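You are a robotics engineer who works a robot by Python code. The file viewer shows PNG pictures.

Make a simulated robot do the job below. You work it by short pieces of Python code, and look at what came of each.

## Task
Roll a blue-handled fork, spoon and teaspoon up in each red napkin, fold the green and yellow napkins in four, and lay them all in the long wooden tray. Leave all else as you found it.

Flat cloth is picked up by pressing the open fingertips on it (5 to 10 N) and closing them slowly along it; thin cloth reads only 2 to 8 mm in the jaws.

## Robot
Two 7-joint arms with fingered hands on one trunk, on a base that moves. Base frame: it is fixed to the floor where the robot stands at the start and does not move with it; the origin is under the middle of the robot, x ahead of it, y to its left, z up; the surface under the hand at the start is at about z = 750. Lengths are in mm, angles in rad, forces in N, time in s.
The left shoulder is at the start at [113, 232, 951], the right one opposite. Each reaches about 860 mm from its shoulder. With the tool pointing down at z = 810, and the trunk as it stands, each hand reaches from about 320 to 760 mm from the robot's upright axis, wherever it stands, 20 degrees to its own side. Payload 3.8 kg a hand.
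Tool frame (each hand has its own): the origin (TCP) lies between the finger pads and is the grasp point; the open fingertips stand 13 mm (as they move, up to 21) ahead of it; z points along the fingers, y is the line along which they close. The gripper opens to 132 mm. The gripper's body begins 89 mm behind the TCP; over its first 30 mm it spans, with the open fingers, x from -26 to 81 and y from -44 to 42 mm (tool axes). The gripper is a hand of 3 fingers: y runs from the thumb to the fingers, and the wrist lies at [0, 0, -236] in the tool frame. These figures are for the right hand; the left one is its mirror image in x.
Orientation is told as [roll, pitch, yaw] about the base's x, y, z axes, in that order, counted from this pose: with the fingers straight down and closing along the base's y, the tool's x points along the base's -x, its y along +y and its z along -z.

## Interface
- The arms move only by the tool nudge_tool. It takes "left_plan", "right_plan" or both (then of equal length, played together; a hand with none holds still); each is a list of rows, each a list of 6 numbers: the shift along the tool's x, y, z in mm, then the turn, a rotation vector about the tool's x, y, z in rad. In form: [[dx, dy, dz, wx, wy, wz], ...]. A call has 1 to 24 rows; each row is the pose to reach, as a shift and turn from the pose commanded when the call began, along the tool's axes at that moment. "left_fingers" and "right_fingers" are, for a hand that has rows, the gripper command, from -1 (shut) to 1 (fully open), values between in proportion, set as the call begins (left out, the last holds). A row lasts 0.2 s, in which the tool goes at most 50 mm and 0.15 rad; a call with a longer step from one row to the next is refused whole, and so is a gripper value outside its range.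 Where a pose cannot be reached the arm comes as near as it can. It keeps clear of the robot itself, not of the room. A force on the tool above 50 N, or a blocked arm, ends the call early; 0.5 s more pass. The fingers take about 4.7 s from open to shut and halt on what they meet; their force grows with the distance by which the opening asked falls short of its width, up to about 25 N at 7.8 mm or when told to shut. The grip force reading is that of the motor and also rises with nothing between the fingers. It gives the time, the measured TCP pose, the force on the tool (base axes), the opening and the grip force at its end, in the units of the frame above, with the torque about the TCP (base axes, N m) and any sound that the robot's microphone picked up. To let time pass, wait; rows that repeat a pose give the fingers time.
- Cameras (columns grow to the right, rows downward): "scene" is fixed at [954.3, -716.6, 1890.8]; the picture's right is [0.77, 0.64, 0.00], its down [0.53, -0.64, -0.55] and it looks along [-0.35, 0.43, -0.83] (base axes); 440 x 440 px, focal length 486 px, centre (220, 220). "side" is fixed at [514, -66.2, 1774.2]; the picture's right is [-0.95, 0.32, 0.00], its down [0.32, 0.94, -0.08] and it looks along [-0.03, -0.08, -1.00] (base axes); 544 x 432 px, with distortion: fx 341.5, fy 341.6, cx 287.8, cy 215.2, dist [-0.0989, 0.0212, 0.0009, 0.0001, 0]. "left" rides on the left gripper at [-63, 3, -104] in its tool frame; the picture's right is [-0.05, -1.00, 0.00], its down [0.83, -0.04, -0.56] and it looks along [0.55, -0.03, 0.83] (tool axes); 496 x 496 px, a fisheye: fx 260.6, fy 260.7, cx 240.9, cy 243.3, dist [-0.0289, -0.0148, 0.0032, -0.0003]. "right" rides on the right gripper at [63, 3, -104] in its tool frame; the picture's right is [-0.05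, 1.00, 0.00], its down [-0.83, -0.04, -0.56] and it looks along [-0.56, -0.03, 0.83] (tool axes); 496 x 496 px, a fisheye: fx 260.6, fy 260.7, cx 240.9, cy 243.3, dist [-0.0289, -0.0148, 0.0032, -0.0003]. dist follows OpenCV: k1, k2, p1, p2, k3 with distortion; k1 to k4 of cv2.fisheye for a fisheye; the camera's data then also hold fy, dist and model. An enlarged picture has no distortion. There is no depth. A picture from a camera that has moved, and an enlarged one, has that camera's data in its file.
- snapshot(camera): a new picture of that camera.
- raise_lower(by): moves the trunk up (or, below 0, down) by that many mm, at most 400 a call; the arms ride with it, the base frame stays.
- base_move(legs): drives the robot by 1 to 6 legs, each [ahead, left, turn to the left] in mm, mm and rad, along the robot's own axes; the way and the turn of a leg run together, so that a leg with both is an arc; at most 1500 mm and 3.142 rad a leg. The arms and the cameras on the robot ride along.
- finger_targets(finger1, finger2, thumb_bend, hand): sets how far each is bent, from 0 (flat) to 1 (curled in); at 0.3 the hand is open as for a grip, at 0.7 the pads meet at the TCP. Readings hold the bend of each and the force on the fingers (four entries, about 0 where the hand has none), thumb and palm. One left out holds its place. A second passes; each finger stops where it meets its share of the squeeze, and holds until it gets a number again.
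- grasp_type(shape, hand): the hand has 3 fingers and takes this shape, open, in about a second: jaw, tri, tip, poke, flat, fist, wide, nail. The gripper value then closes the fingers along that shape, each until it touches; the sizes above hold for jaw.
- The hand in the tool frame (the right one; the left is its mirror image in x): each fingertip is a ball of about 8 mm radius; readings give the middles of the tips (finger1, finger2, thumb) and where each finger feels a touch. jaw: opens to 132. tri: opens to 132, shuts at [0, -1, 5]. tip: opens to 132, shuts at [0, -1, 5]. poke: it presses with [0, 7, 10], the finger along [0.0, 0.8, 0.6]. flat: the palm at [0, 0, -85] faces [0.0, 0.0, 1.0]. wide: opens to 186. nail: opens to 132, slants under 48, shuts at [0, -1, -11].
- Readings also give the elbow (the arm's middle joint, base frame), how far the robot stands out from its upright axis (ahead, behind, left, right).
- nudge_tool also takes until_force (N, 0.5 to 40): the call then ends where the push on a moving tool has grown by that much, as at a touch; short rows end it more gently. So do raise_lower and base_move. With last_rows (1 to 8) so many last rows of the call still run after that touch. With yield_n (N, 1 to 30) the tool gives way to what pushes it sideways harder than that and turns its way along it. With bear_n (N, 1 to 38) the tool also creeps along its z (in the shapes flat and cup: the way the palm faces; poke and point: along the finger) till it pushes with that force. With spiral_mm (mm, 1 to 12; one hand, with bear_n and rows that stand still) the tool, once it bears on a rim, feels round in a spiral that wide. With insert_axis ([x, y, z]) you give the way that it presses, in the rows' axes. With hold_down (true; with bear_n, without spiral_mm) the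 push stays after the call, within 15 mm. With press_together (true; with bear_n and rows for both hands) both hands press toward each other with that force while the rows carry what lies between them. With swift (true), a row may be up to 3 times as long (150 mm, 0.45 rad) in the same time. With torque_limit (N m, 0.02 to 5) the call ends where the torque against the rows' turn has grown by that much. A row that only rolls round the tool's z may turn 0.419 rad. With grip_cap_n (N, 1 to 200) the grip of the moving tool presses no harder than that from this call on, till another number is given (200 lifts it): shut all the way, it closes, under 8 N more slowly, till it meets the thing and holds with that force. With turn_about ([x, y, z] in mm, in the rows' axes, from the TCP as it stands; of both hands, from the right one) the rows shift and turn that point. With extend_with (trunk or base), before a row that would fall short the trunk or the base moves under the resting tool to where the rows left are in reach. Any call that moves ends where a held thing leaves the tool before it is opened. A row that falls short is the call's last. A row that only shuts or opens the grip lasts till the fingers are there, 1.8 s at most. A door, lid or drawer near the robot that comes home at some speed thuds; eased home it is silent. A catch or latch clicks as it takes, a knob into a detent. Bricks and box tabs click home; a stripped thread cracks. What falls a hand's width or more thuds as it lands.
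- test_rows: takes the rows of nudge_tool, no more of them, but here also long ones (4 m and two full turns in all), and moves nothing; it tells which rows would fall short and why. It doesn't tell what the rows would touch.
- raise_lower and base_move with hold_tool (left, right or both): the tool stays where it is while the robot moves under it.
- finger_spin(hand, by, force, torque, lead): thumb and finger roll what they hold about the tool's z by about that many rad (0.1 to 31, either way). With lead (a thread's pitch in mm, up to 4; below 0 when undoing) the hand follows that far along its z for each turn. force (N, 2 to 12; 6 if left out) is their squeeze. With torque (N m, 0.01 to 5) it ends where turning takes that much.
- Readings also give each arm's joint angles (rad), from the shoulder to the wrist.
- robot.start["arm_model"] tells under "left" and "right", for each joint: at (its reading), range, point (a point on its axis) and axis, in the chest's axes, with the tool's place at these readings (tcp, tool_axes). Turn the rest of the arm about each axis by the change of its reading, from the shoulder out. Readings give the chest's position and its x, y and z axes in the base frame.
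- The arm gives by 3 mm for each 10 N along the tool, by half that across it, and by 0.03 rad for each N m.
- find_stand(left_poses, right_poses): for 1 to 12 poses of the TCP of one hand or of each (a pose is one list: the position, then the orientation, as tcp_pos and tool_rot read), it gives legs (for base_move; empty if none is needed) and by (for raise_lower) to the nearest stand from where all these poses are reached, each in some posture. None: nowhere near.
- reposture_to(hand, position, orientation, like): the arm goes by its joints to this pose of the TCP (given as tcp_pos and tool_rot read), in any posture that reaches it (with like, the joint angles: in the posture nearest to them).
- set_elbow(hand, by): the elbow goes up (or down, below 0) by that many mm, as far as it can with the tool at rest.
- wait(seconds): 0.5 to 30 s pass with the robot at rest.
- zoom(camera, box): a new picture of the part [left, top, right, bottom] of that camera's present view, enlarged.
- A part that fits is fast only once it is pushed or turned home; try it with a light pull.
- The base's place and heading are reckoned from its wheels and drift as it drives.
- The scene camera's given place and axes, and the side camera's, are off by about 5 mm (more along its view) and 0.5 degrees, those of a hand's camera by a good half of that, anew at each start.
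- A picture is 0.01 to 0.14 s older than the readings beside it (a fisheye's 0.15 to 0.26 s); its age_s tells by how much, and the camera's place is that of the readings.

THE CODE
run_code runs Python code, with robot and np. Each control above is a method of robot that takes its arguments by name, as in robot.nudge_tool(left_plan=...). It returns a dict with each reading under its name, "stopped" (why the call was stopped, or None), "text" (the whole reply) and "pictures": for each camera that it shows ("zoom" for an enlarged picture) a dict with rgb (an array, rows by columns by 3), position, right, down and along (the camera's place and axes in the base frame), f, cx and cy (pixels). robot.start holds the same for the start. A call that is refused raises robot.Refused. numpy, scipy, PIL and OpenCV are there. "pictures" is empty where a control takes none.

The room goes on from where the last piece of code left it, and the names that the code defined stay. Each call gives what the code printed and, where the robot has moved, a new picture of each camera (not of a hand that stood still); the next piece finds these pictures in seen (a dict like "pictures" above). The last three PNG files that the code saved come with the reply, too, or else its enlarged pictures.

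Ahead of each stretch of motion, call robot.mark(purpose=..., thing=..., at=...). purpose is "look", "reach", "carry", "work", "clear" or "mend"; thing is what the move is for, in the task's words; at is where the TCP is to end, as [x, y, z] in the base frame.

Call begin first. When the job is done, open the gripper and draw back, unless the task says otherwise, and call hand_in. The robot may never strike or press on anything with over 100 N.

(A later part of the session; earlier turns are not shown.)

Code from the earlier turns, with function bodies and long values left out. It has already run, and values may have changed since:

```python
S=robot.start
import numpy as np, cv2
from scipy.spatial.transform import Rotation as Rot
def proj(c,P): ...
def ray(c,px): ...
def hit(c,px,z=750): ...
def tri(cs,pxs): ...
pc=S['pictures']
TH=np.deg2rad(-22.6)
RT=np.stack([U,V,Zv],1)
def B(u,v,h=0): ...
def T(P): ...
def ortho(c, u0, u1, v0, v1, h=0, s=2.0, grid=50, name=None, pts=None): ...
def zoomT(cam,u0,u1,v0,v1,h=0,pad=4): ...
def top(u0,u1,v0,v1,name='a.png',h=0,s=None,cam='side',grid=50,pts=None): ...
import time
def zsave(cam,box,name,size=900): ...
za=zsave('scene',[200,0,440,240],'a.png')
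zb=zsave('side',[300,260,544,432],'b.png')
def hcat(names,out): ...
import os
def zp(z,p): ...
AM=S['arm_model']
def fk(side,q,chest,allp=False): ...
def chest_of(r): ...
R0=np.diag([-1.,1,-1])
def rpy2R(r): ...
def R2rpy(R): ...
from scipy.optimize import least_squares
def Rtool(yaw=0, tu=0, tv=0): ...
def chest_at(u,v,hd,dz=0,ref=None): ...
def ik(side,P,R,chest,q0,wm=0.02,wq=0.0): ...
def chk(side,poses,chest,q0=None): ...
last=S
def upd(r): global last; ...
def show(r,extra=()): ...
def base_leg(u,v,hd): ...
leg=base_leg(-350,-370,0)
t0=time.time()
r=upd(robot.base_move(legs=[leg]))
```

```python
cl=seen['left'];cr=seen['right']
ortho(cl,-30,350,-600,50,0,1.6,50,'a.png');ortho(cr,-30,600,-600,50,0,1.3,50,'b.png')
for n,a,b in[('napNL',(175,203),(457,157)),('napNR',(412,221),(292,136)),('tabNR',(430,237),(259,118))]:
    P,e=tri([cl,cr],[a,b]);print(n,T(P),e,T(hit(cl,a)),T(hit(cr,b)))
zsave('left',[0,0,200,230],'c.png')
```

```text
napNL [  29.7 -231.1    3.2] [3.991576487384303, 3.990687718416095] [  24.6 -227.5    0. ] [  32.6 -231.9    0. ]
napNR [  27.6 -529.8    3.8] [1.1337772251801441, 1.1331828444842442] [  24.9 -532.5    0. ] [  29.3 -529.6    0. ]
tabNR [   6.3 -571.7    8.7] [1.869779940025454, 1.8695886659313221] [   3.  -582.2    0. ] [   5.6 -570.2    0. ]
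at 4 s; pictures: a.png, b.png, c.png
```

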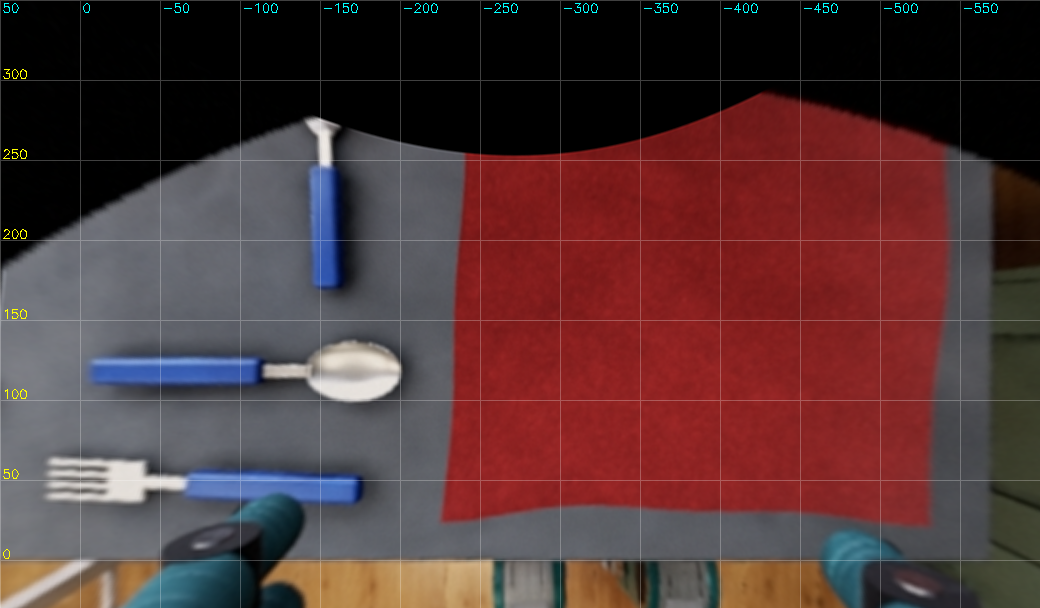

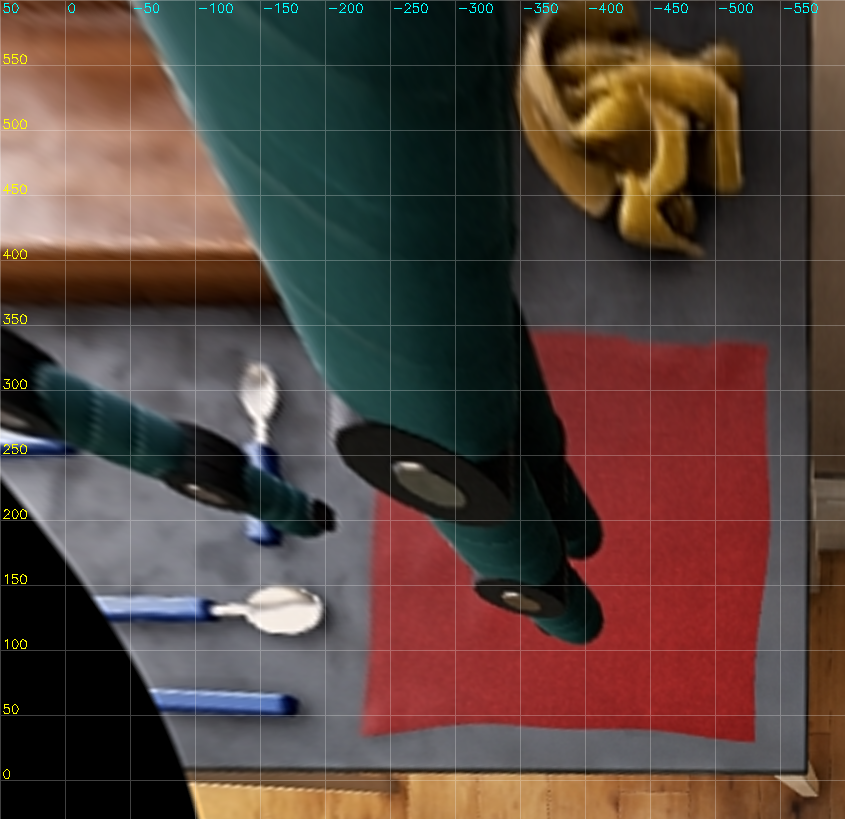

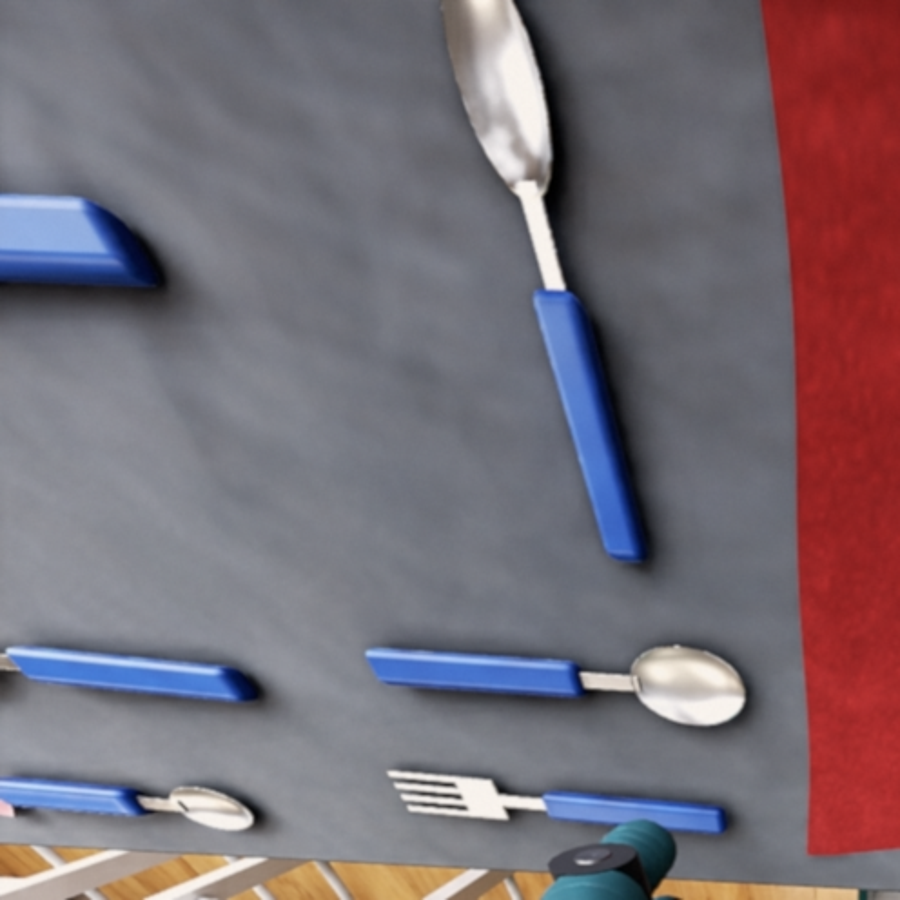

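```python
def params_of(P,R):
    Rt=RT.T@R; w=-Rt[:,2]   # direction to the wrist
    tv=np.degrees(np.arcsin(w[1])); tu=np.degrees(np.arctan2(w[0],w[2]))
    Rz=Rot.from_euler('x',tv,degrees=True).as_matrix()@Rot.from_euler('y',-tu,degrees=True).as_matrix()@Rt@R0.T
    return np.r_[T(P),np.degrees(np.arctan2(Rz[1,0],Rz[0,0])),tu,tv]
def pose_of(p): return B(*p[:3]),Rtool(*p[3:6])
cmd={}
def meas(s,r=None):
    r=r or last; return params_of(np.array(r[s+'_tcp_pos']),rpy2R(r[s+'_tool_rot']))
def sync(s,rot=True):
    m=meas(s)
    if s in cmd:
        m[3]+=360*np.round((cmd[s][3]-m[3])/360)
        if not rot: m[3:]=cmd[s][3:]
    cmd[s]=m
for s in('left','right'):
    sync(s);cmd[s][4:]=0;cmd[s][3]=np.degrees(last['robot x, y, heading'][2]-TH)
print(cmd)
def fill(prev,w):
    w=list(w)+[None]*(6-len(w));return np.array([p if x is None else x for p,x in zip(prev,w)],float)
def dense(start,wps,rad):
    W=[start]
    for w in wps: W.append(fill(W[-1],w))
    out=[W[0]]
    for i in range(1,len(W)-1):
        a,b,c=W[i-1],W[i],W[i+1]
        la=np.linalg.norm((b-a)[:3])+1e-6;lc=np.linalg.norm((c-b)[:3])+1e-6
        p0=b+(a-b)*min(.5,rad/la);p1=b+(c-b)*min(.5,rad/lc)
        out+=[out[-1]+(p0-out[-1])*t for t in np.linspace(0,1,21)[1:]]
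        out+=[(1-t)**2*p0+2*t*(1-t)*b+t*t*p1 for t in np.linspace(0,1,13)[1:]]
    out+=[out[-1]+(W[-1]-out[-1])*t for t in np.linspace(0,1,21)[1:]]
    return np.array(out)
def costlen(D,step,rstep):
    Rs=Rot.from_matrix([Rtool(*d[3:6]) for d in D]);da=(Rs[:-1].inv()*Rs[1:]).magnitude()
    dl=np.linalg.norm(np.diff(D[:,:3],axis=0),axis=1)
    return np.r_[0,np.cumsum(np.maximum(dl/step,da/rstep)+1e-9)]
def timing(n,ease):
    w=np.ones(n)
    if n>=4 and ease[0]: w[0]=.55
    if n>=4 and ease[1]: w[-1]=.4;w[-2]=.75
    return np.cumsum(w)/w.sum()
def rows_for(s,PP,start=None):
    P0,Rr=pose_of(cmd[s] if start is None else start);rows=[]
    for p in PP:
        P,R=pose_of(p);rows.append(np.r_[Rr.T@(P-P0),Rot.from_matrix(Rr.T@R).as_rotvec()].tolist())
    return rows
def plan(L=None,R=None,step=40,rstep=.14,rad=35,n=None,hold=0,ease=(1,1)):
    D={s:dense(cmd[s],w,rad) for s,w in(('left',L),('right',R)) if w is not None}
    C={s:costlen(d,step,rstep) for s,d in D.items()}
    m=max(c[-1] for c in C.values());N=max(1,int(np.ceil(m)))
    if N>=3: N=int(np.ceil(m+.45*ease[0]+.85*ease[1]))
    if n: N=max(N,n)
    tt=timing(N,ease);out={}
    for s in D:
        PP=np.array([[np.interp(t*C[s][-1],C[s],D[s][:,k]) for k in range(6)] for t in tt])
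        out[s]=np.vstack([PP]+[PP[-1:]]*hold)
    return out
def g2c(mm): return float(np.clip(mm/66.-1,-1,1))
def play(PP,lf=None,rf=None,quiet=False,**kw):
    N=len(next(iter(PP.values())));k=int(np.ceil(N/24));cuts=np.linspace(0,N,k+1).round().astype(int)
    for a,b in zip(cuts[:-1],cuts[1:]):
        args=dict(kw)
        for s in PP: args[s+'_plan']=rows_for(s,PP[s][a:b])
        if a==0:
            if lf is not None: args['left_fingers']=g2c(lf)
            if rf is not None: args['right_fingers']=g2c(rf)
        r=upd(robot.nudge_tool(**args))
        for s in PP:
            cmd[s]=PP[s][b-1].copy()
            if r['stopped'] or 'bear_n' in kw:
                sync(s,rot=bool(r['stopped']) and 'until_force' not in kw); cmd[s][2]-=0.3*max(0,r[s+'_wrist_force'][2])
        if r['stopped']: break
    if not quiet:
        show(r)
        for s in PP: print('   cmd',s,cmd[s],'err',meas(s)-cmd[s])
    return r
def go(L=None,R=None,lf=None,rf=None,step=40,rstep=.14,rad=35,n=None,hold=0,ease=(1,1),quiet=False,**kw):
    return play(plan(L,R,step,rstep,rad,n,hold,ease),lf,rf,quiet,**kw)
def test(L=None,R=None,**k):
    PP=plan(L,R,**k);N=len(next(iter(PP.values())));idx=np.unique(np.linspace(0,N-1,min(N,24)).round().astype(int))
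    r=robot.test_rows(**{s+'_plan':rows_for(s,PP[s][idx]) for s in PP});print('N',N,r['text'])
def mark(p,thing,at): robot.mark(purpose=p,thing=thing,at=B(*at[:3]).tolist())
def handles(c,u0,u1,v0,v1,h=9,s=2):
    im=ortho(c,u0,u1,v0,v1,h,s).astype(int)
    m=((im[...,2]-im[...,0]>45)&(im[...,2]-im[...,1]>25)).astype(np.uint8)
    n,lab,st,_=cv2.connectedComponentsWithStats(m);res=[]
    for i in range(1,n):
        if st[i,4]<150*s*s: continue
        y,x=np.nonzero(lab==i);P=np.c_[u1-(y+.5)/s,v1-(x+.5)/s];mu=P.mean(0)
        w,e=np.linalg.eigh(np.cov(P.T));d=e[:,1];d=d*np.sign(d[np.argmax(abs(d))]);t=(P-mu)@d
        res.append((mu,d));print('handle c',mu,'ang %.1f'%np.degrees(np.arctan2(d[1],d[0])),'ends',mu+d*t.min(),mu+d*t.max(),'w %.1f'%(np.sqrt(12*w[0])))
    return res
handles(cl,0,300,-250,50);print();handles(zoomT('scene',0,320,-250,260),0,320,-250,260);print();handles(pc['side'],0,320,-250,260)
test(L=[(120,-90,75,-90)])
```

```text
{'left': array([  84.9, -298.2,  157.2,    0.5,    0. ,    0. ]), 'right': array([  32.4, -593.6,  219.2,    0.5,    0. ,    0. ])}
handle c [ 205.5 -158.2] ang 1.6 ends [ 168.7 -159.2] [ 242.9 -157.1] w 17.4
handle c [119.3 -67.6] ang 90.2 ends [ 119.5 -119.8] [119.1 -15.2] w 17.2
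handle c [  49.5 -126.9] ang 88.2 ends [  47.8 -179.8] [ 51.2 -73.9] w 18.4

handle c [237.   39.9] ang 92.2 ends [239.1 -13.8] [235.   93.5] w 19.7
handle c [ 198.2 -159.6] ang 2.0 ends [ 160.2 -160.9] [ 237.1 -158.2] w 17.9
handle c [111.9 -69.2] ang 90.2 ends [ 112.  -120.8] [111.7 -17.2] w 20.8
handle c [100.  109.3] ang 88.5 ends [98.6 56.9] [101.4 162.1] w 21.7
handle c [  41.  -128.1] ang 88.3 ends [  39.4 -181.4] [ 42.7 -74.9] w 21.4
handle c [ 29.8 209.7] ang 88.7 ends [ 28.9 171.6] [ 30.7 248.3] w 22.4

handle c [241.4  35.1] ang 91.9 ends [243.2 -19.3] [239.7  87.9] w 19.3
handle c [ 203.3 -162.6] ang 1.5 ends [ 164.7 -163.6] [ 241.7 -161.6] w 20.2
handle c [116.7 -73.3] ang 90.0 ends [ 116.7 -125.2] [116.7 -20.2] w 19.0
handle c [105.9 103.9] ang 88.0 ends [104.1  51.2] [107.8 156.3] w 19.4
handle c [  46.4 -131.8] ang 87.7 ends [  44.3 -186.7] [ 48.6 -78.2] w 19.2
handle c [ 37.  203.4] ang 88.1 ends [ 35.8 164.8] [ 38.2 241.3] w 18.9
N 13 every row is in reach
left fingertips at the last pose, as now bent (base frame): [[606.0, -290.0, 822.0], [616.0, -268.0, 822.0], [474.0, -221.0, 822.0]]
at 4 s; pictures: scene, side, 015_zoom.png
```

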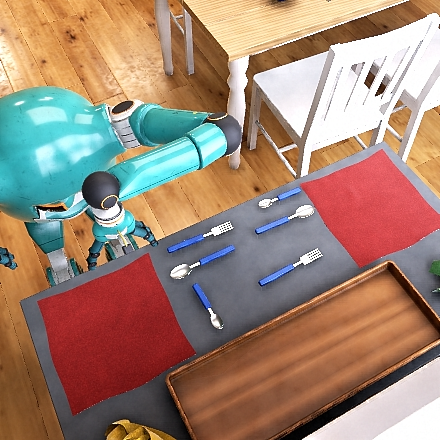

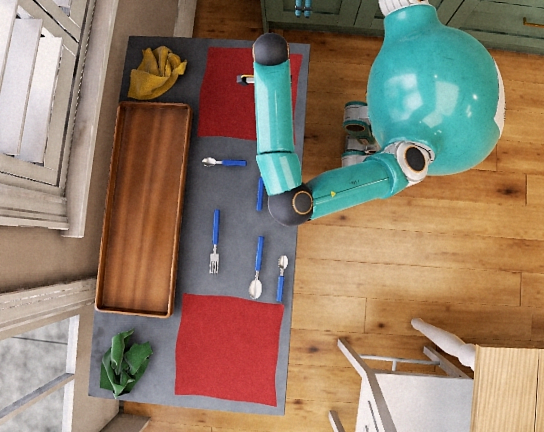

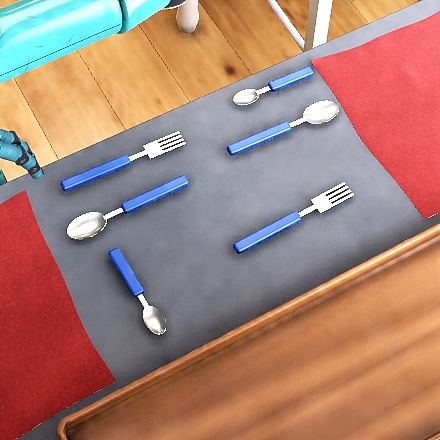

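```python
mark('reach','blue-handled spoon',(119,-92,14))
t0=time.time()
r=go(L=[(119,-92,85,-90),(119,-92,45,-90)],lf=42,n=16);print(time.time()-t0,r['left_fingertips'],r['left_joint angles'])
c=robot.snapshot(camera='left')['pictures']['left'];handles(c,0,300,-250,50)
```

```text
t=7.2 stopped: None
  left T [120.2 -91.6  45.9] z [0.0, 0.01, -1.0] y [1.0, -0.0, 0.0] F [-0.1, -0.1, 0.2] open 42.2 grip 0.1 ff [0.0, 0.0, 0.1, 0.0, 0.0, 0.0]
  right T [  32.2 -594.4  219.5] z [0.01, 0.0, -1.0] y [0.0, 1.0, 0.0] F [0.0, -0.1, -0.7] open 132.0 grip 0.1 ff [0.0, 0.0, 0.1, 0.0, 0.1, 0.1]
  | left joints allow a turn about the tool's z of: [0.698, -5.236]
   cmd left [119. -92.  45. -90.   0.   0.] err [ 1.2  0.4  0.9 -0.1 -0.2 -0.4]
3.612433910369873 [[-11.5, 29.0, 5.2], [12.1, 29.1, 5.3], [-0.4, -30.2, 3.6]] [2.091, 1.602, -1.21, 2.065, -1.325, 1.627, -2.182]
handle c [ 204.3 -162.2] ang 1.9 ends [ 167.1 -163.5] [ 241.9 -161. ] w 16.3
handle c [118.1 -71.6] ang 89.9 ends [ 118.  -123.8] [118.2 -19.7] w 16.2
handle c [  48.2 -130.8] ang 88.2 ends [  46.5 -183.4] [ 49.9 -78.4] w 18.6
at 7 s; pictures: scene, left, side
```

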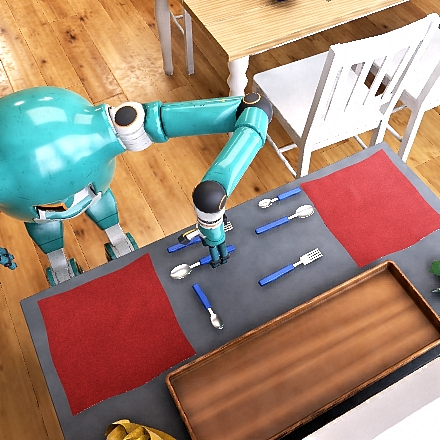

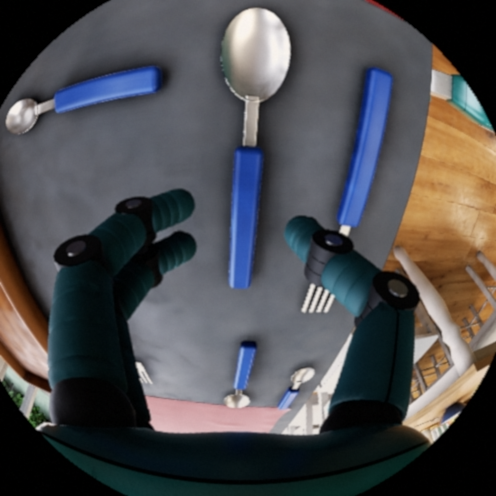

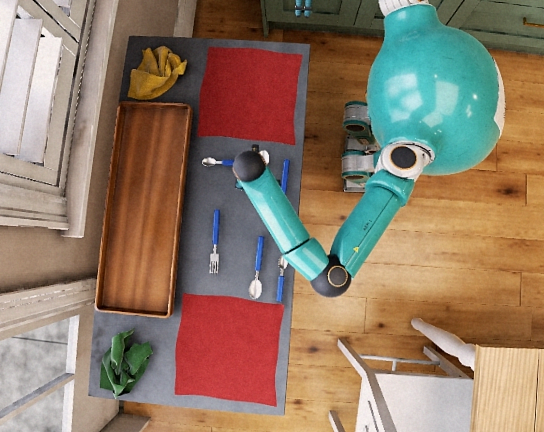

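```python
r=go(L=[(118,-95,23)],step=15,quiet=True)
r=go(L=[(118,-95,7)],step=2.5,ease=(0,0),until_force=2.5);print(r['left_fingertips'])
```

```text
t=9.8 stopped: stopped in row 7 (left hand): the force on the tool changed by as much as was asked; the commanded pose now lies on the row's line, as far along as the tool got
  left T [119.3 -95.1  13.8] z [0.0, 0.0, -1.0] y [1.0, -0.0, 0.0] F [-0.2, -0.1, 0.6] open 42.5 grip 0.0 ff [0.2, 0.4, 0.0, 0.0, 0.0, 0.0]
  right T [  32.1 -594.3  219.5] z [0.0, 0.0, -1.0] y [-0.0, 1.0, 0.0] F [0.3, 0.1, -0.8] open 132.0 grip 0.0 ff [0.0, 0.1, 0.0, 0.0, 0.1, 0.0]
  | left joints allow a turn about the tool's z of: [0.698, -5.061]
  | stopped in row 7 (left hand): the force on the tool changed by as much as was asked; the commanded pose now lies on the row's line, as far along as the tool got
   cmd left [119.3 -95.1  13.6 -90.    0.    0. ] err [ 0.   0.   0.2 -0.1 -0.2 -0.3]
[[-11.5, 29.0, 5.2], [12.1, 29.1, 5.3], [-0.4, -30.2, 3.6]]
at 10 s; pictures: scene, left, side
```

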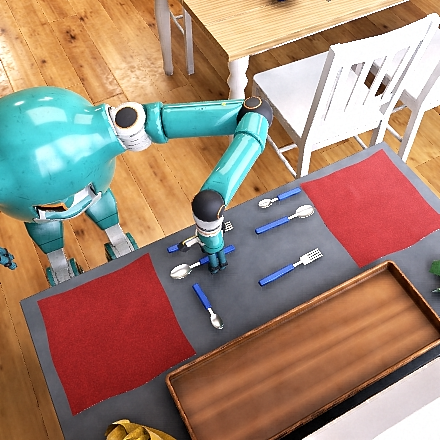

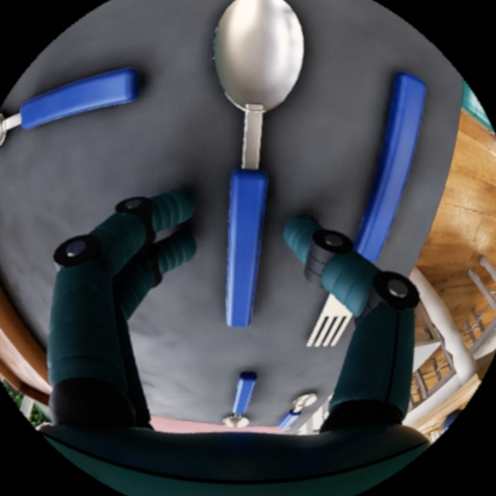

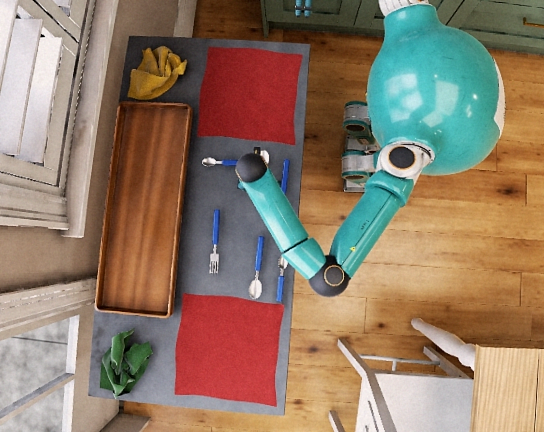

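```python
r=go(L=[(119,-95,13.6)],lf=0,hold=5,grip_cap_n=12);print(r['left_fingertips'])
if r['left_opening']>8:
    mark('carry','blue-handled spoon',(232,-407,16))
    test(L=[(119,-95,70,-85),(232,-407,70,85),(232,-407,17,90)])
    r=go(L=[(119,-95,70,-85),(232,-407,70,85),(232,-407,17,90)],rstep=.148);print(r['left_joint angles'])
```

```text
t=12.6 stopped: None
  left T [118.2 -94.6  13.7] z [0.0, 0.0, -1.0] y [1.0, -0.0, 0.0] F [-0.1, -0.2, 0.2] open 13.2 grip 11.9 ff [5.5, 4.8, 0.0, 0.0, 10.4, 0.0]
  right T [  32.1 -594.3  219.5] z [0.0, 0.0, -1.0] y [-0.0, 1.0, 0.0] F [0.4, 0.0, -0.7] open 132.0 grip 0.1 ff [0.0, 0.0, 0.0, 0.1, 0.0, 0.0]
  | left joints allow a turn about the tool's z of: [0.698, -5.061]
   cmd left [119.  -95.   13.6 -90.    0.    0. ] err [-0.8  0.4  0.1 -0.1 -0.2 -0.3]
[[-11.9, 13.4, 4.7], [12.0, 14.8, 5.1], [-0.4, -13.8, 3.4]]
N 25 every row is in reach
left fingertips at the last pose, as now bent (base frame): [[514.0, -569.0, 761.0], [504.0, -590.0, 760.0], [535.0, -590.0, 762.0]]
t=17.8 stopped: None
  left T [ 231.5 -406.7   15.3] z [0.01, 0.0, -1.0] y [-1.0, 0.0, -0.01] F [-0.3, -0.3, -0.1] open 13.2 grip 11.7 ff [5.5, 4.8, 0.0, 0.1, 10.4, 0.0]
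  right T [  32.1 -594.3  219.5] z [0.01, 0.0, -1.0] y [0.0, 1.0, 0.0] F [0.3, 0.1, -0.5] open 132.0 grip 0.1 ff [0.0, 0.0, 0.0, 0.0, 0.0, 0.0]
  | left joints allow a turn about the tool's z of: [4.014, -1.92]
   cmd left [ 232. -407.   17.   90.    0.    0.] err [-0.5  0.3 -1.7 -0.1 -0.3 -0.3]
[2.37, 0.576, -1.489, 1.232, -1.351, 1.534, 1.148]
at 18 s; pictures: scene, left, side
```

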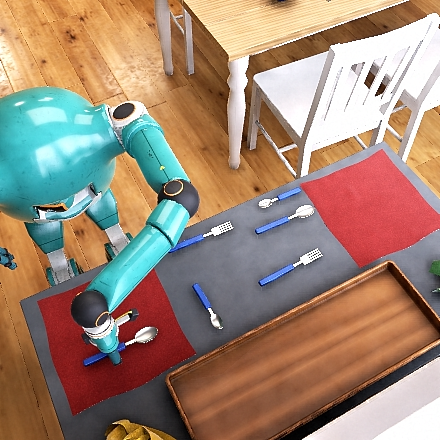

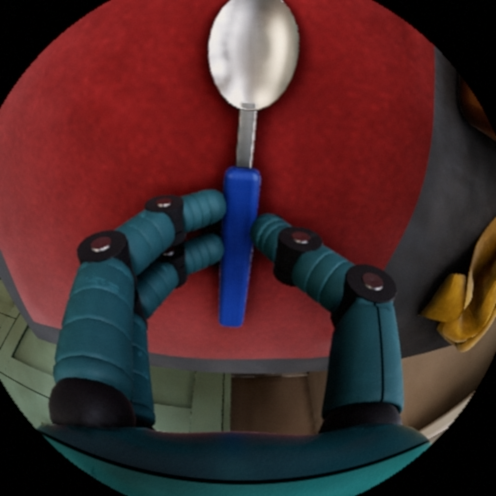

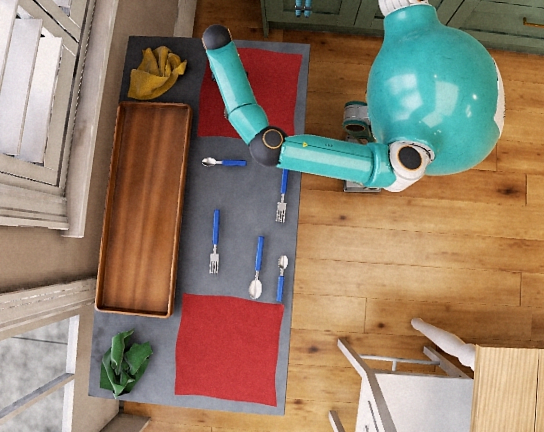

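```python
mark('clear','blue-handled spoon',(232,-407,60))
go(L=[(232,-407,17)],lf=30,hold=1,quiet=True)
mark('reach','blue-handled fork',(49,-103,14))
r=go(L=[(232,-407,65),(49,-103,70,88.2),(49,-103,26)],lf=40,step=45);print(r['left_joint angles'])
c=robot.snapshot(camera='left')['pictures']['left'];handles(c,0,300,-520,50)
```

```text
t=21.7 stopped: None
  left T [  48.2 -101.6   25.5] z [0.01, 0.0, -1.0] y [-1.0, 0.04, -0.01] F [-0.2, -0.2, 0.2] open 39.4 grip 0.0 ff [0.0, 0.0, 0.0, 0.0, 0.0, 0.0]
  right T [  32.3 -594.3  219.4] z [0.01, 0.0, -1.0] y [0.0, 1.0, 0.0] F [0.3, 0.2, -0.5] open 132.0 grip 0.0 ff [0.0, 0.1, 0.1, 0.0, 0.1, 0.0]
  | left joints allow a turn about the tool's z of: [4.014, -1.92]
   cmd left [  49.  -103.    26.    88.2    0.     0. ] err [-0.8  1.4 -0.5 -0.4 -0.4 -0.3]
[2.222, 1.738, -1.393, 2.358, -1.311, 1.503, 1.066]
handle c [ 216.2 -162.9] ang -6.2 ends [ 178.6 -158.8] [ 247.7 -166.3] w 22.1
handle c [ 90.6 -84.9] ang 90.5 ends [  90.8 -110.3] [ 90.3 -62.2] w 17.0
handle c [  85.3 -153.6] ang 100.2 ends [  88.3 -170.8] [  80.8 -129.1] w 14.6
at 22 s; pictures: scene, left, side
```

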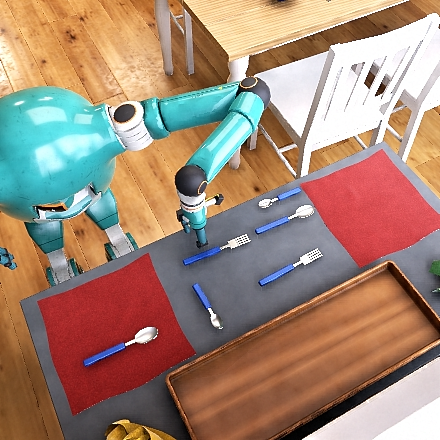

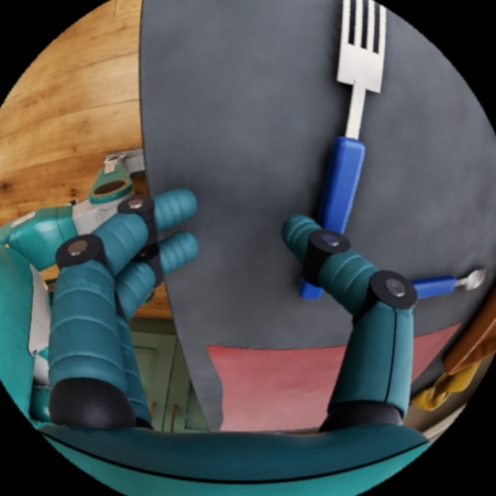

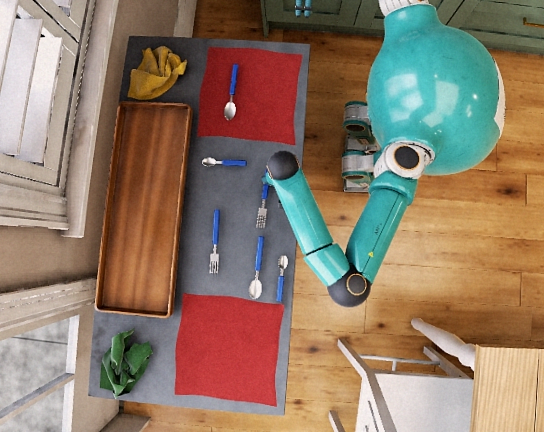

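```python
ortho(c,0,200,-220,60,9,3,25,'a.png')
cs=top(0,350,-560,260,'b.png',h=9,s=1.4,cam='scene');handles(cs,0,350,-560,260)
cs=top(0,350,-560,260,'c.png',h=9,s=1.4,cam='side');handles(cs,0,350,-560,260)
for f in('a.png','b.png','c.png'): os.utime(f)
```

```text
handle c [236.9  39.9] ang 92.3 ends [239.1 -14.4] [234.7  94. ] w 20.8
handle c [ 197.6 -159.6] ang 2.3 ends [ 159.7 -161.1] [ 235.7 -158.1] w 18.3
handle c [ 226.  -429.8] ang 88.5 ends [ 224.6 -480.4] [ 227.4 -378.3] w 16.6
handle c [116.7 -98.2] ang 86.0 ends [ 113.  -152.3] [120.4 -45.1] w 22.1
handle c [100.  108.9] ang 88.6 ends [98.8 56.8] [101.4 162.6] w 22.9
handle c [ 40.  -76.3] ang -18.0 ends [ 22.6 -70.7] [ 61.9 -83.4] w 10.3
handle c [ 30.  209.4] ang 89.2 ends [ 29.4 170.3] [ 30.5 248.8] w 23.4
handle c [241.3  34.5] ang 91.9 ends [243.1 -18.3] [239.6  87.7] w 17.9
handle c [ 203. -163.] ang 1.7 ends [ 165.6 -164.1] [ 240.8 -161.9] w 18.4
handle c [ 228.4 -432.1] ang 88.5 ends [ 227.1 -482.7] [ 229.7 -381.2] w 14.8
handle c [ 121.7 -101.2] ang 86.4 ends [ 118.3 -155.3] [124.9 -49.6] w 16.8
handle c [105.7 104.2] ang 87.8 ends [103.7  52.2] [107.6 155.9] w 17.6
handle c [ 36.6 202.7] ang 88.2 ends [ 35.4 164.9] [ 37.8 240.8] w 17.4
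at 22 s; pictures: a.png, b.png, c.png
```

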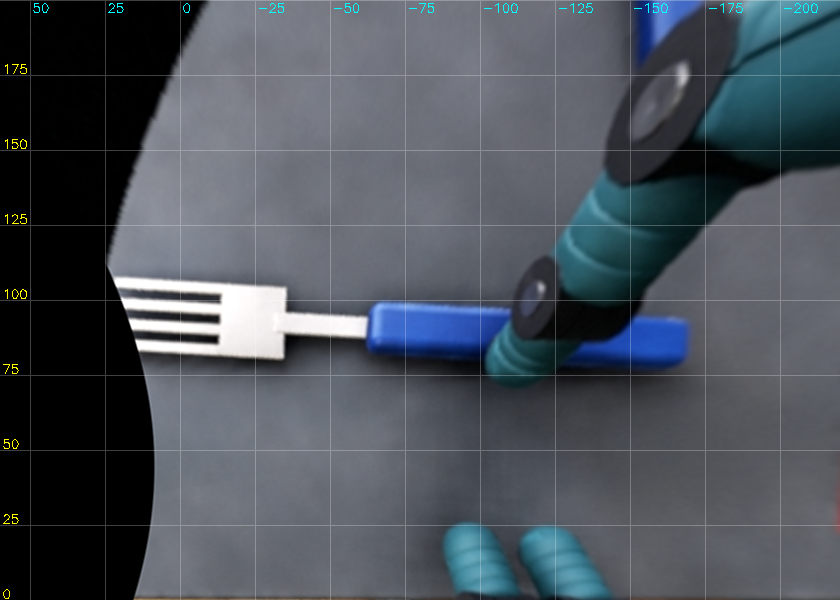

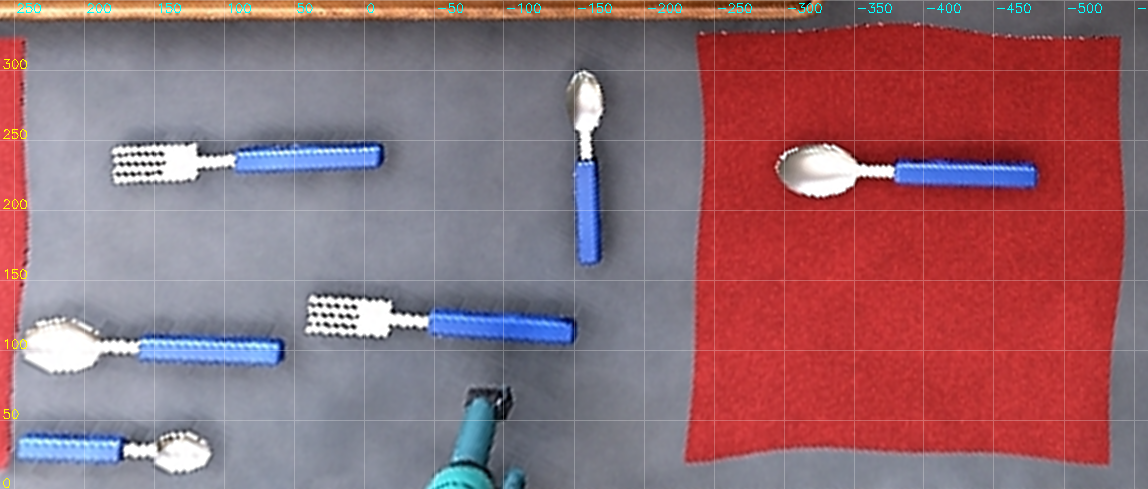

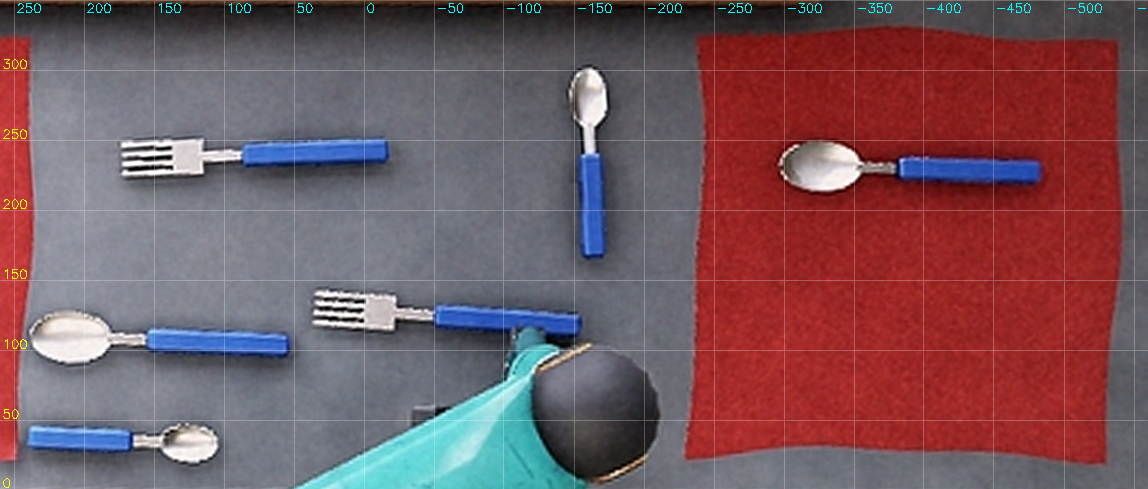

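```python
s1=robot.snapshot(camera='left');c=s1['pictures']['left'];print(s1.get('time_s'),c['age_s']);handles(c,0,300,-520,50)
ortho(c,0,200,-220,60,9,3,25,'a.png')
cs=top(0,350,-300,100,'b.png',h=9,s=2,cam='side');handles(cs,0,350,-300,100)
```

```text
None 0.174
handle c [ 217.1 -162.9] ang -6.1 ends [ 179.1 -158.9] [ 248.8 -166.3] w 22.3
handle c [105.9 -84.8] ang 88.5 ends [ 105.1 -115.6] [106.6 -56.8] w 17.6
handle c [ 100.3 -158.8] ang -27.6 ends [  91.3 -154.1] [ 108.6 -163.1] w 9.9
handle c [241.3  35. ] ang 91.9 ends [243.1 -17.8] [239.6  87.4] w 17.0
handle c [ 203.1 -162.8] ang 1.7 ends [ 165.7 -163.9] [ 240.6 -161.7] w 17.4
handle c [ 121.9 -101.1] ang 86.5 ends [ 118.6 -155.2] [125.  -49.5] w 16.1
handle c [104.8  76.6] ang 87.6 ends [103.8  52.7] [105.8 100.1] w 16.9
at 22 s; pictures: a.png, b.png
```

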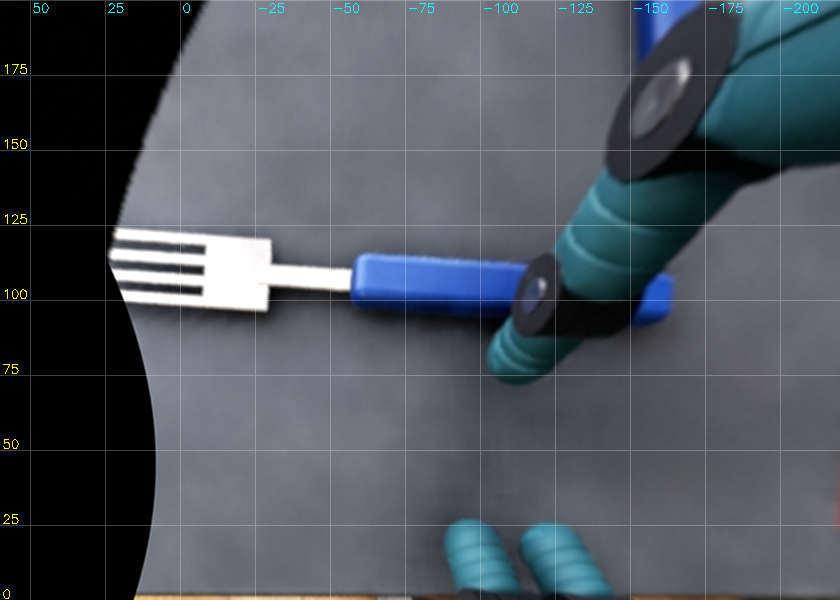

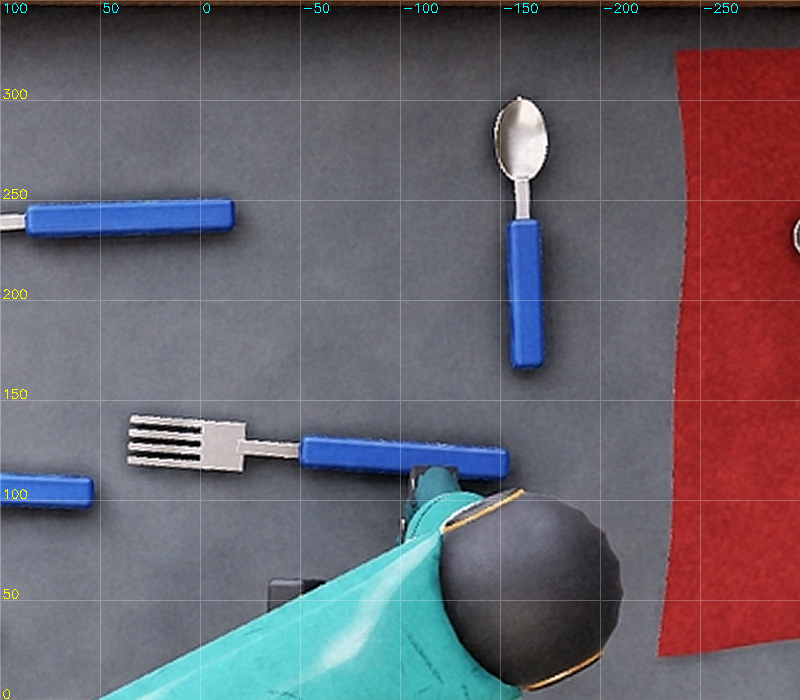

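```python
mark('reach','blue-handled fork',(125,-74,14))
r=go(L=[(70,-95,42),(125,-74,45,86.4),(125,-74,30)],step=30,rad=15)
c=robot.snapshot(camera='left')['pictures']['left'];handles(c,0,300,-220,50)
```

```text
t=23.4 stopped: None
  left T [125.2 -73.2  30.5] z [0.0, 0.0, -1.0] y [-1.0, 0.06, -0.0] F [-0.2, -0.1, 0.2] open 39.4 grip 0.0 ff [0.1, 0.0, 0.1, 0.0, 0.1, 0.1]
  right T [  32.2 -594.1  219.5] z [0.01, 0.0, -1.0] y [0.0, 1.0, 0.0] F [0.3, 0.3, -0.9] open 132.0 grip 0.1 ff [0.0, 0.0, 0.0, 0.0, 0.0, 0.1]
  | left joints allow a turn about the tool's z of: [3.84, -2.094]
   cmd left [125.  -74.   30.   86.4   0.    0. ] err [ 0.2  0.8  0.5 -0.1 -0.1 -0.2]
handle c [241.3  10.9] ang 93.2 ends [242.9 -17.2] [239.7  40.5] w 20.5
handle c [ 187.6 -161.2] ang -8.0 ends [ 164.2 -157.9] [ 216.4 -165.2] w 22.9
handle c [ 121.1 -101. ] ang 86.0 ends [ 117.3 -154.4] [124.8 -48. ] w 16.0
at 23 s; pictures: scene, left, side
```

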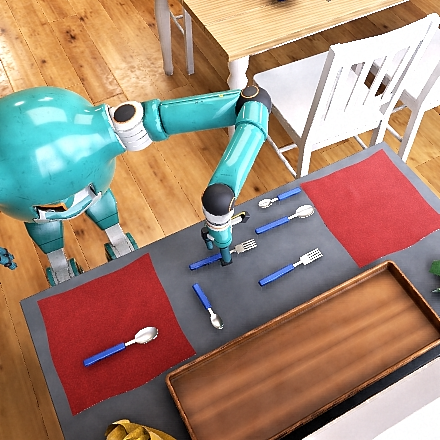

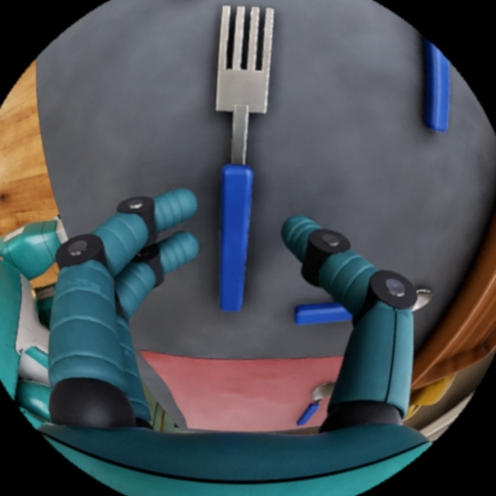

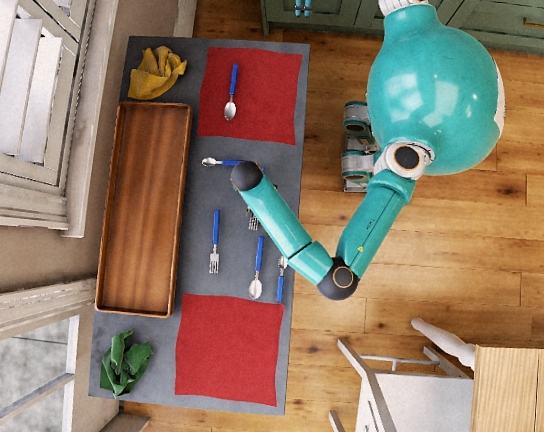

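```python
go(L=[(123,-75,14,86)],step=10,quiet=True)
r=go(L=[(123,-75,14)],lf=0,hold=4)
if r['left_opening']>8:
    mark('carry','blue-handled fork',(213,-407,25))
    r=go(L=[(123,-75,60),(212,-407,60,87.5),(212,-407,28)])
    c=robot.snapshot(camera='left')['pictures']['left'];ortho(c,150,300,-500,-280,11,4,25,'a.png')
```

```text
t=26.7 stopped: None
  left T [122.9 -74.7  14.3] z [0.0, 0.0, -1.0] y [-1.0, 0.07, -0.0] F [-0.2, -0.1, 0.0] open 12.0 grip 11.8 ff [6.5, 5.1, 0.0, 0.0, 11.5, 0.1]
  right T [  32.1 -594.3  219.5] z [0.01, 0.0, -1.0] y [0.0, 1.0, 0.0] F [0.3, 0.3, -0.9] open 132.0 grip 0.1 ff [0.1, 0.1, 0.1, 0.1, 0.0, 0.0]
  | left joints allow a turn about the tool's z of: [3.84, -2.094]
   cmd left [123. -75.  14.  86.   0.   0.] err [-0.1  0.3  0.3 -0.2 -0.2 -0.2]
t=29.5 stopped: None
  left T [ 210.8 -406.3   26. ] z [0.01, 0.0, -1.0] y [-1.0, 0.05, -0.0] F [-0.4, -0.2, 0.0] open 11.8 grip 11.9 ff [6.4, 5.0, 0.0, 0.0, 11.3, 0.0]
  right T [  32.3 -594.1  219.4] z [0.01, 0.0, -1.0] y [0.0, 1.0, 0.0] F [0.2, 0.2, -0.6] open 132.0 grip 0.1 ff [0.0, 0.1, 0.0, 0.0, 0.1, 0.1]
  | left joints allow a turn about the tool's z of: [4.189, -1.92]
   cmd left [ 212.  -407.    28.    87.5    0.     0. ] err [-1.2  0.7 -2.  -0.1 -0.3 -0.3]
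at 29 s; pictures: scene, left, side, a.png
```

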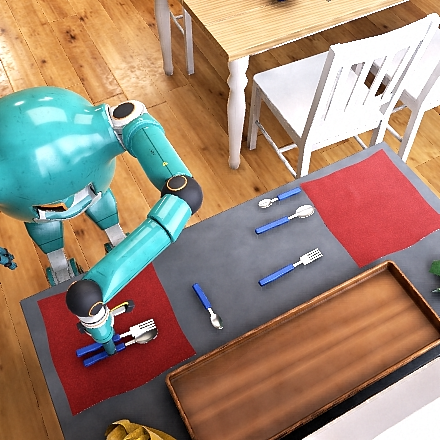

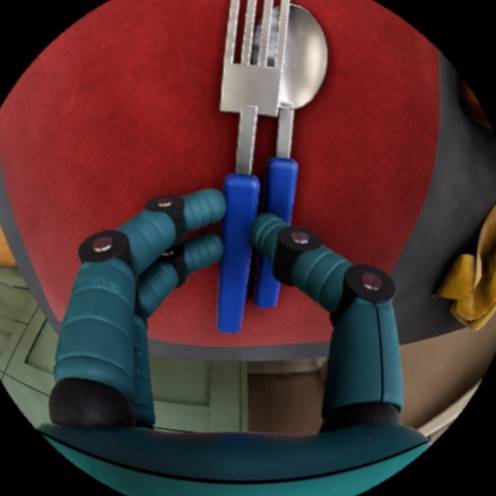

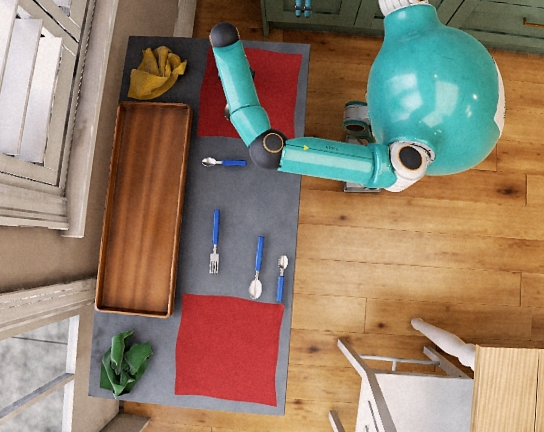

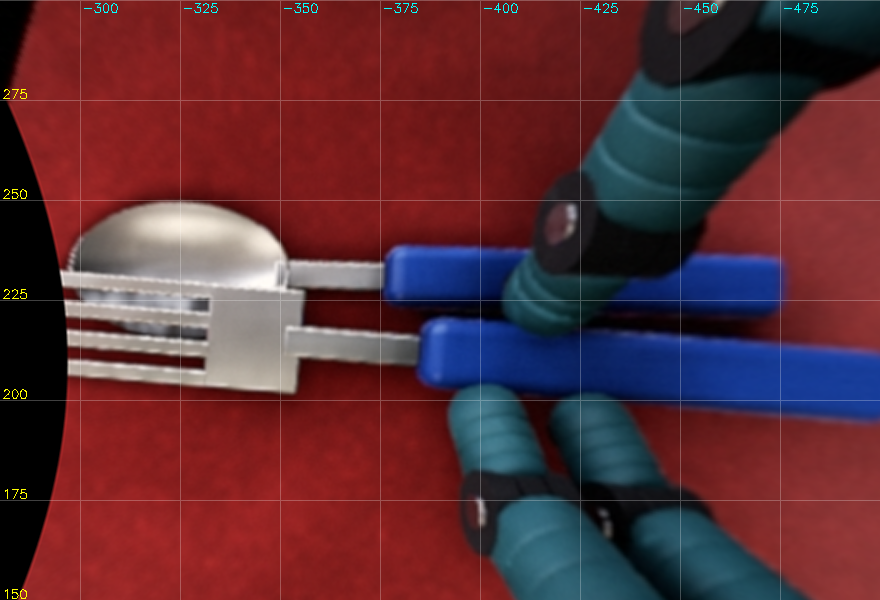

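```python
go(L=[(215,-407,25.5,89)],n=2,quiet=True)
mark('clear','blue-handled fork',(215,-407,60))
go(L=[(215,-407,25.5)],lf=27,hold=1,quiet=True)
mark('reach','blue-handled teaspoon',(220,-161,14))
r=go(L=[(215,-407,65,85),(220,-161,65,2),(220,-161,30,1.7)],lf=38,step=45)
c=robot.snapshot(camera='left')['pictures']['left'];handles(c,100,320,-220,-100)
cs=top(100,350,-560,-100,'a.png',h=9,s=2,cam='scene');handles(cs,100,350,-560,-100)
```

```text
t=34.7 stopped: None
  left T [ 219.7 -160.7   30.2] z [0.0, 0.0, -1.0] y [-0.03, 1.0, 0.0] F [-0.3, -0.1, 0.3] open 38.4 grip 0.2 ff [0.0, 0.0, 0.0, 0.0, 0.0, 0.1]
  right T [  32.3 -594.3  219.5] z [0.01, 0.01, -1.0] y [-0.0, 1.0, 0.0] F [0.3, 0.1, -0.5] open 132.0 grip 0.1 ff [0.0, 0.0, 0.0, 0.0, 0.0, 0.0]
  | left joints allow a turn about the tool's z of: [2.269, -3.665]
   cmd left [ 220.  -161.    30.     1.7    0.     0. ] err [-0.3  0.3  0.2 -0.1 -0.3 -0.2]
handle c [ 205.8 -161.7] ang 1.8 ends [ 168.3 -162.9] [ 243.1 -160.6] w 15.6
handle c [ 210.3 -159.2] ang 1.8 ends [ 183.1 -160.1] [ 237.1 -158.4] w 17.0
handle c [ 213.1 -433.9] ang 91.5 ends [ 214.6 -489. ] [ 211.7 -381. ] w 40.0
at 35 s; pictures: scene, left, side, a.png
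```

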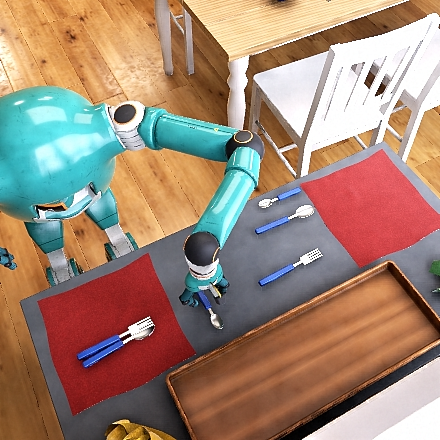

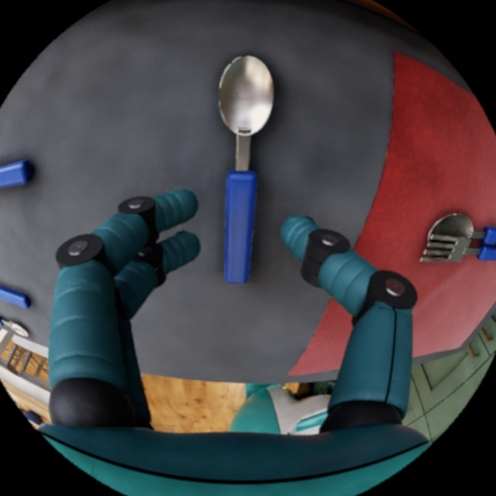

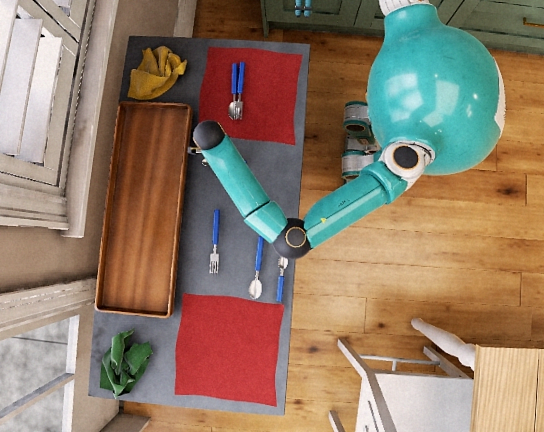

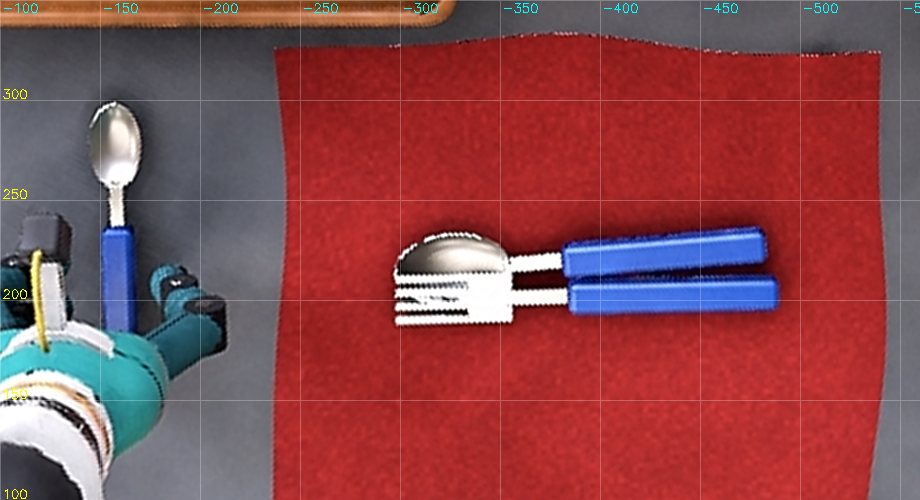

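```python
go(L=[(220,-161.3,14,1.8)],step=10,quiet=True)
r=go(L=[(220,-161.3,14)],lf=0,hold=4)
if r['left_opening']>8:
    mark('carry','blue-handled teaspoon',(218,-412,26))
    r=go(L=[(220,-161,65,5),(218,-412,65,90),(218,-412,30,92)])
    c=robot.snapshot(camera='left')['pictures']['left'];ortho(c,150,300,-500,-280,11,4,25,'a.png')
```

```text
t=37.9 stopped: None
  left T [ 219.8 -161.2   14.3] z [0.0, 0.0, -1.0] y [-0.03, 1.0, 0.0] F [-0.2, -0.2, 0.3] open 13.7 grip 11.9 ff [4.9, 5.0, 0.0, 0.0, 9.8, 0.0]
  right T [  32.2 -594.2  219.4] z [0.01, 0.0, -1.0] y [-0.0, 1.0, 0.0] F [0.3, 0.0, -0.6] open 132.0 grip 0.1 ff [0.0, 0.1, 0.0, 0.1, 0.0, 0.0]
  | left joints allow a turn about the tool's z of: [2.269, -3.665]
   cmd left [ 220.  -161.3   14.     1.8    0.     0. ] err [-0.2  0.1  0.3 -0.1 -0.2 -0.2]
t=41.2 stopped: None
  left T [ 216.5 -411.2   28. ] z [0.01, 0.01, -1.0] y [-1.0, -0.03, -0.01] F [-0.3, -0.1, 0.1] open 13.7 grip 11.6 ff [4.9, 5.0, 0.0, 0.0, 9.9, 0.0]
  right T [  32.1 -594.2  219.5] z [0.01, 0.0, -1.0] y [-0.0, 1.0, 0.0] F [0.0, -0.2, -0.3] open 132.0 grip 0.0 ff [0.0, 0.1, 0.0, 0.1, 0.0, 0.1]
  | left joints allow a turn about the tool's z of: [4.189, -1.745]
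   cmd left [ 218. -412.   30.   92.    0.    0.] err [-1.5  0.8 -2.  -0.3 -0.4 -0.3]
at 41 s; pictures: scene, left, side, a.png
```

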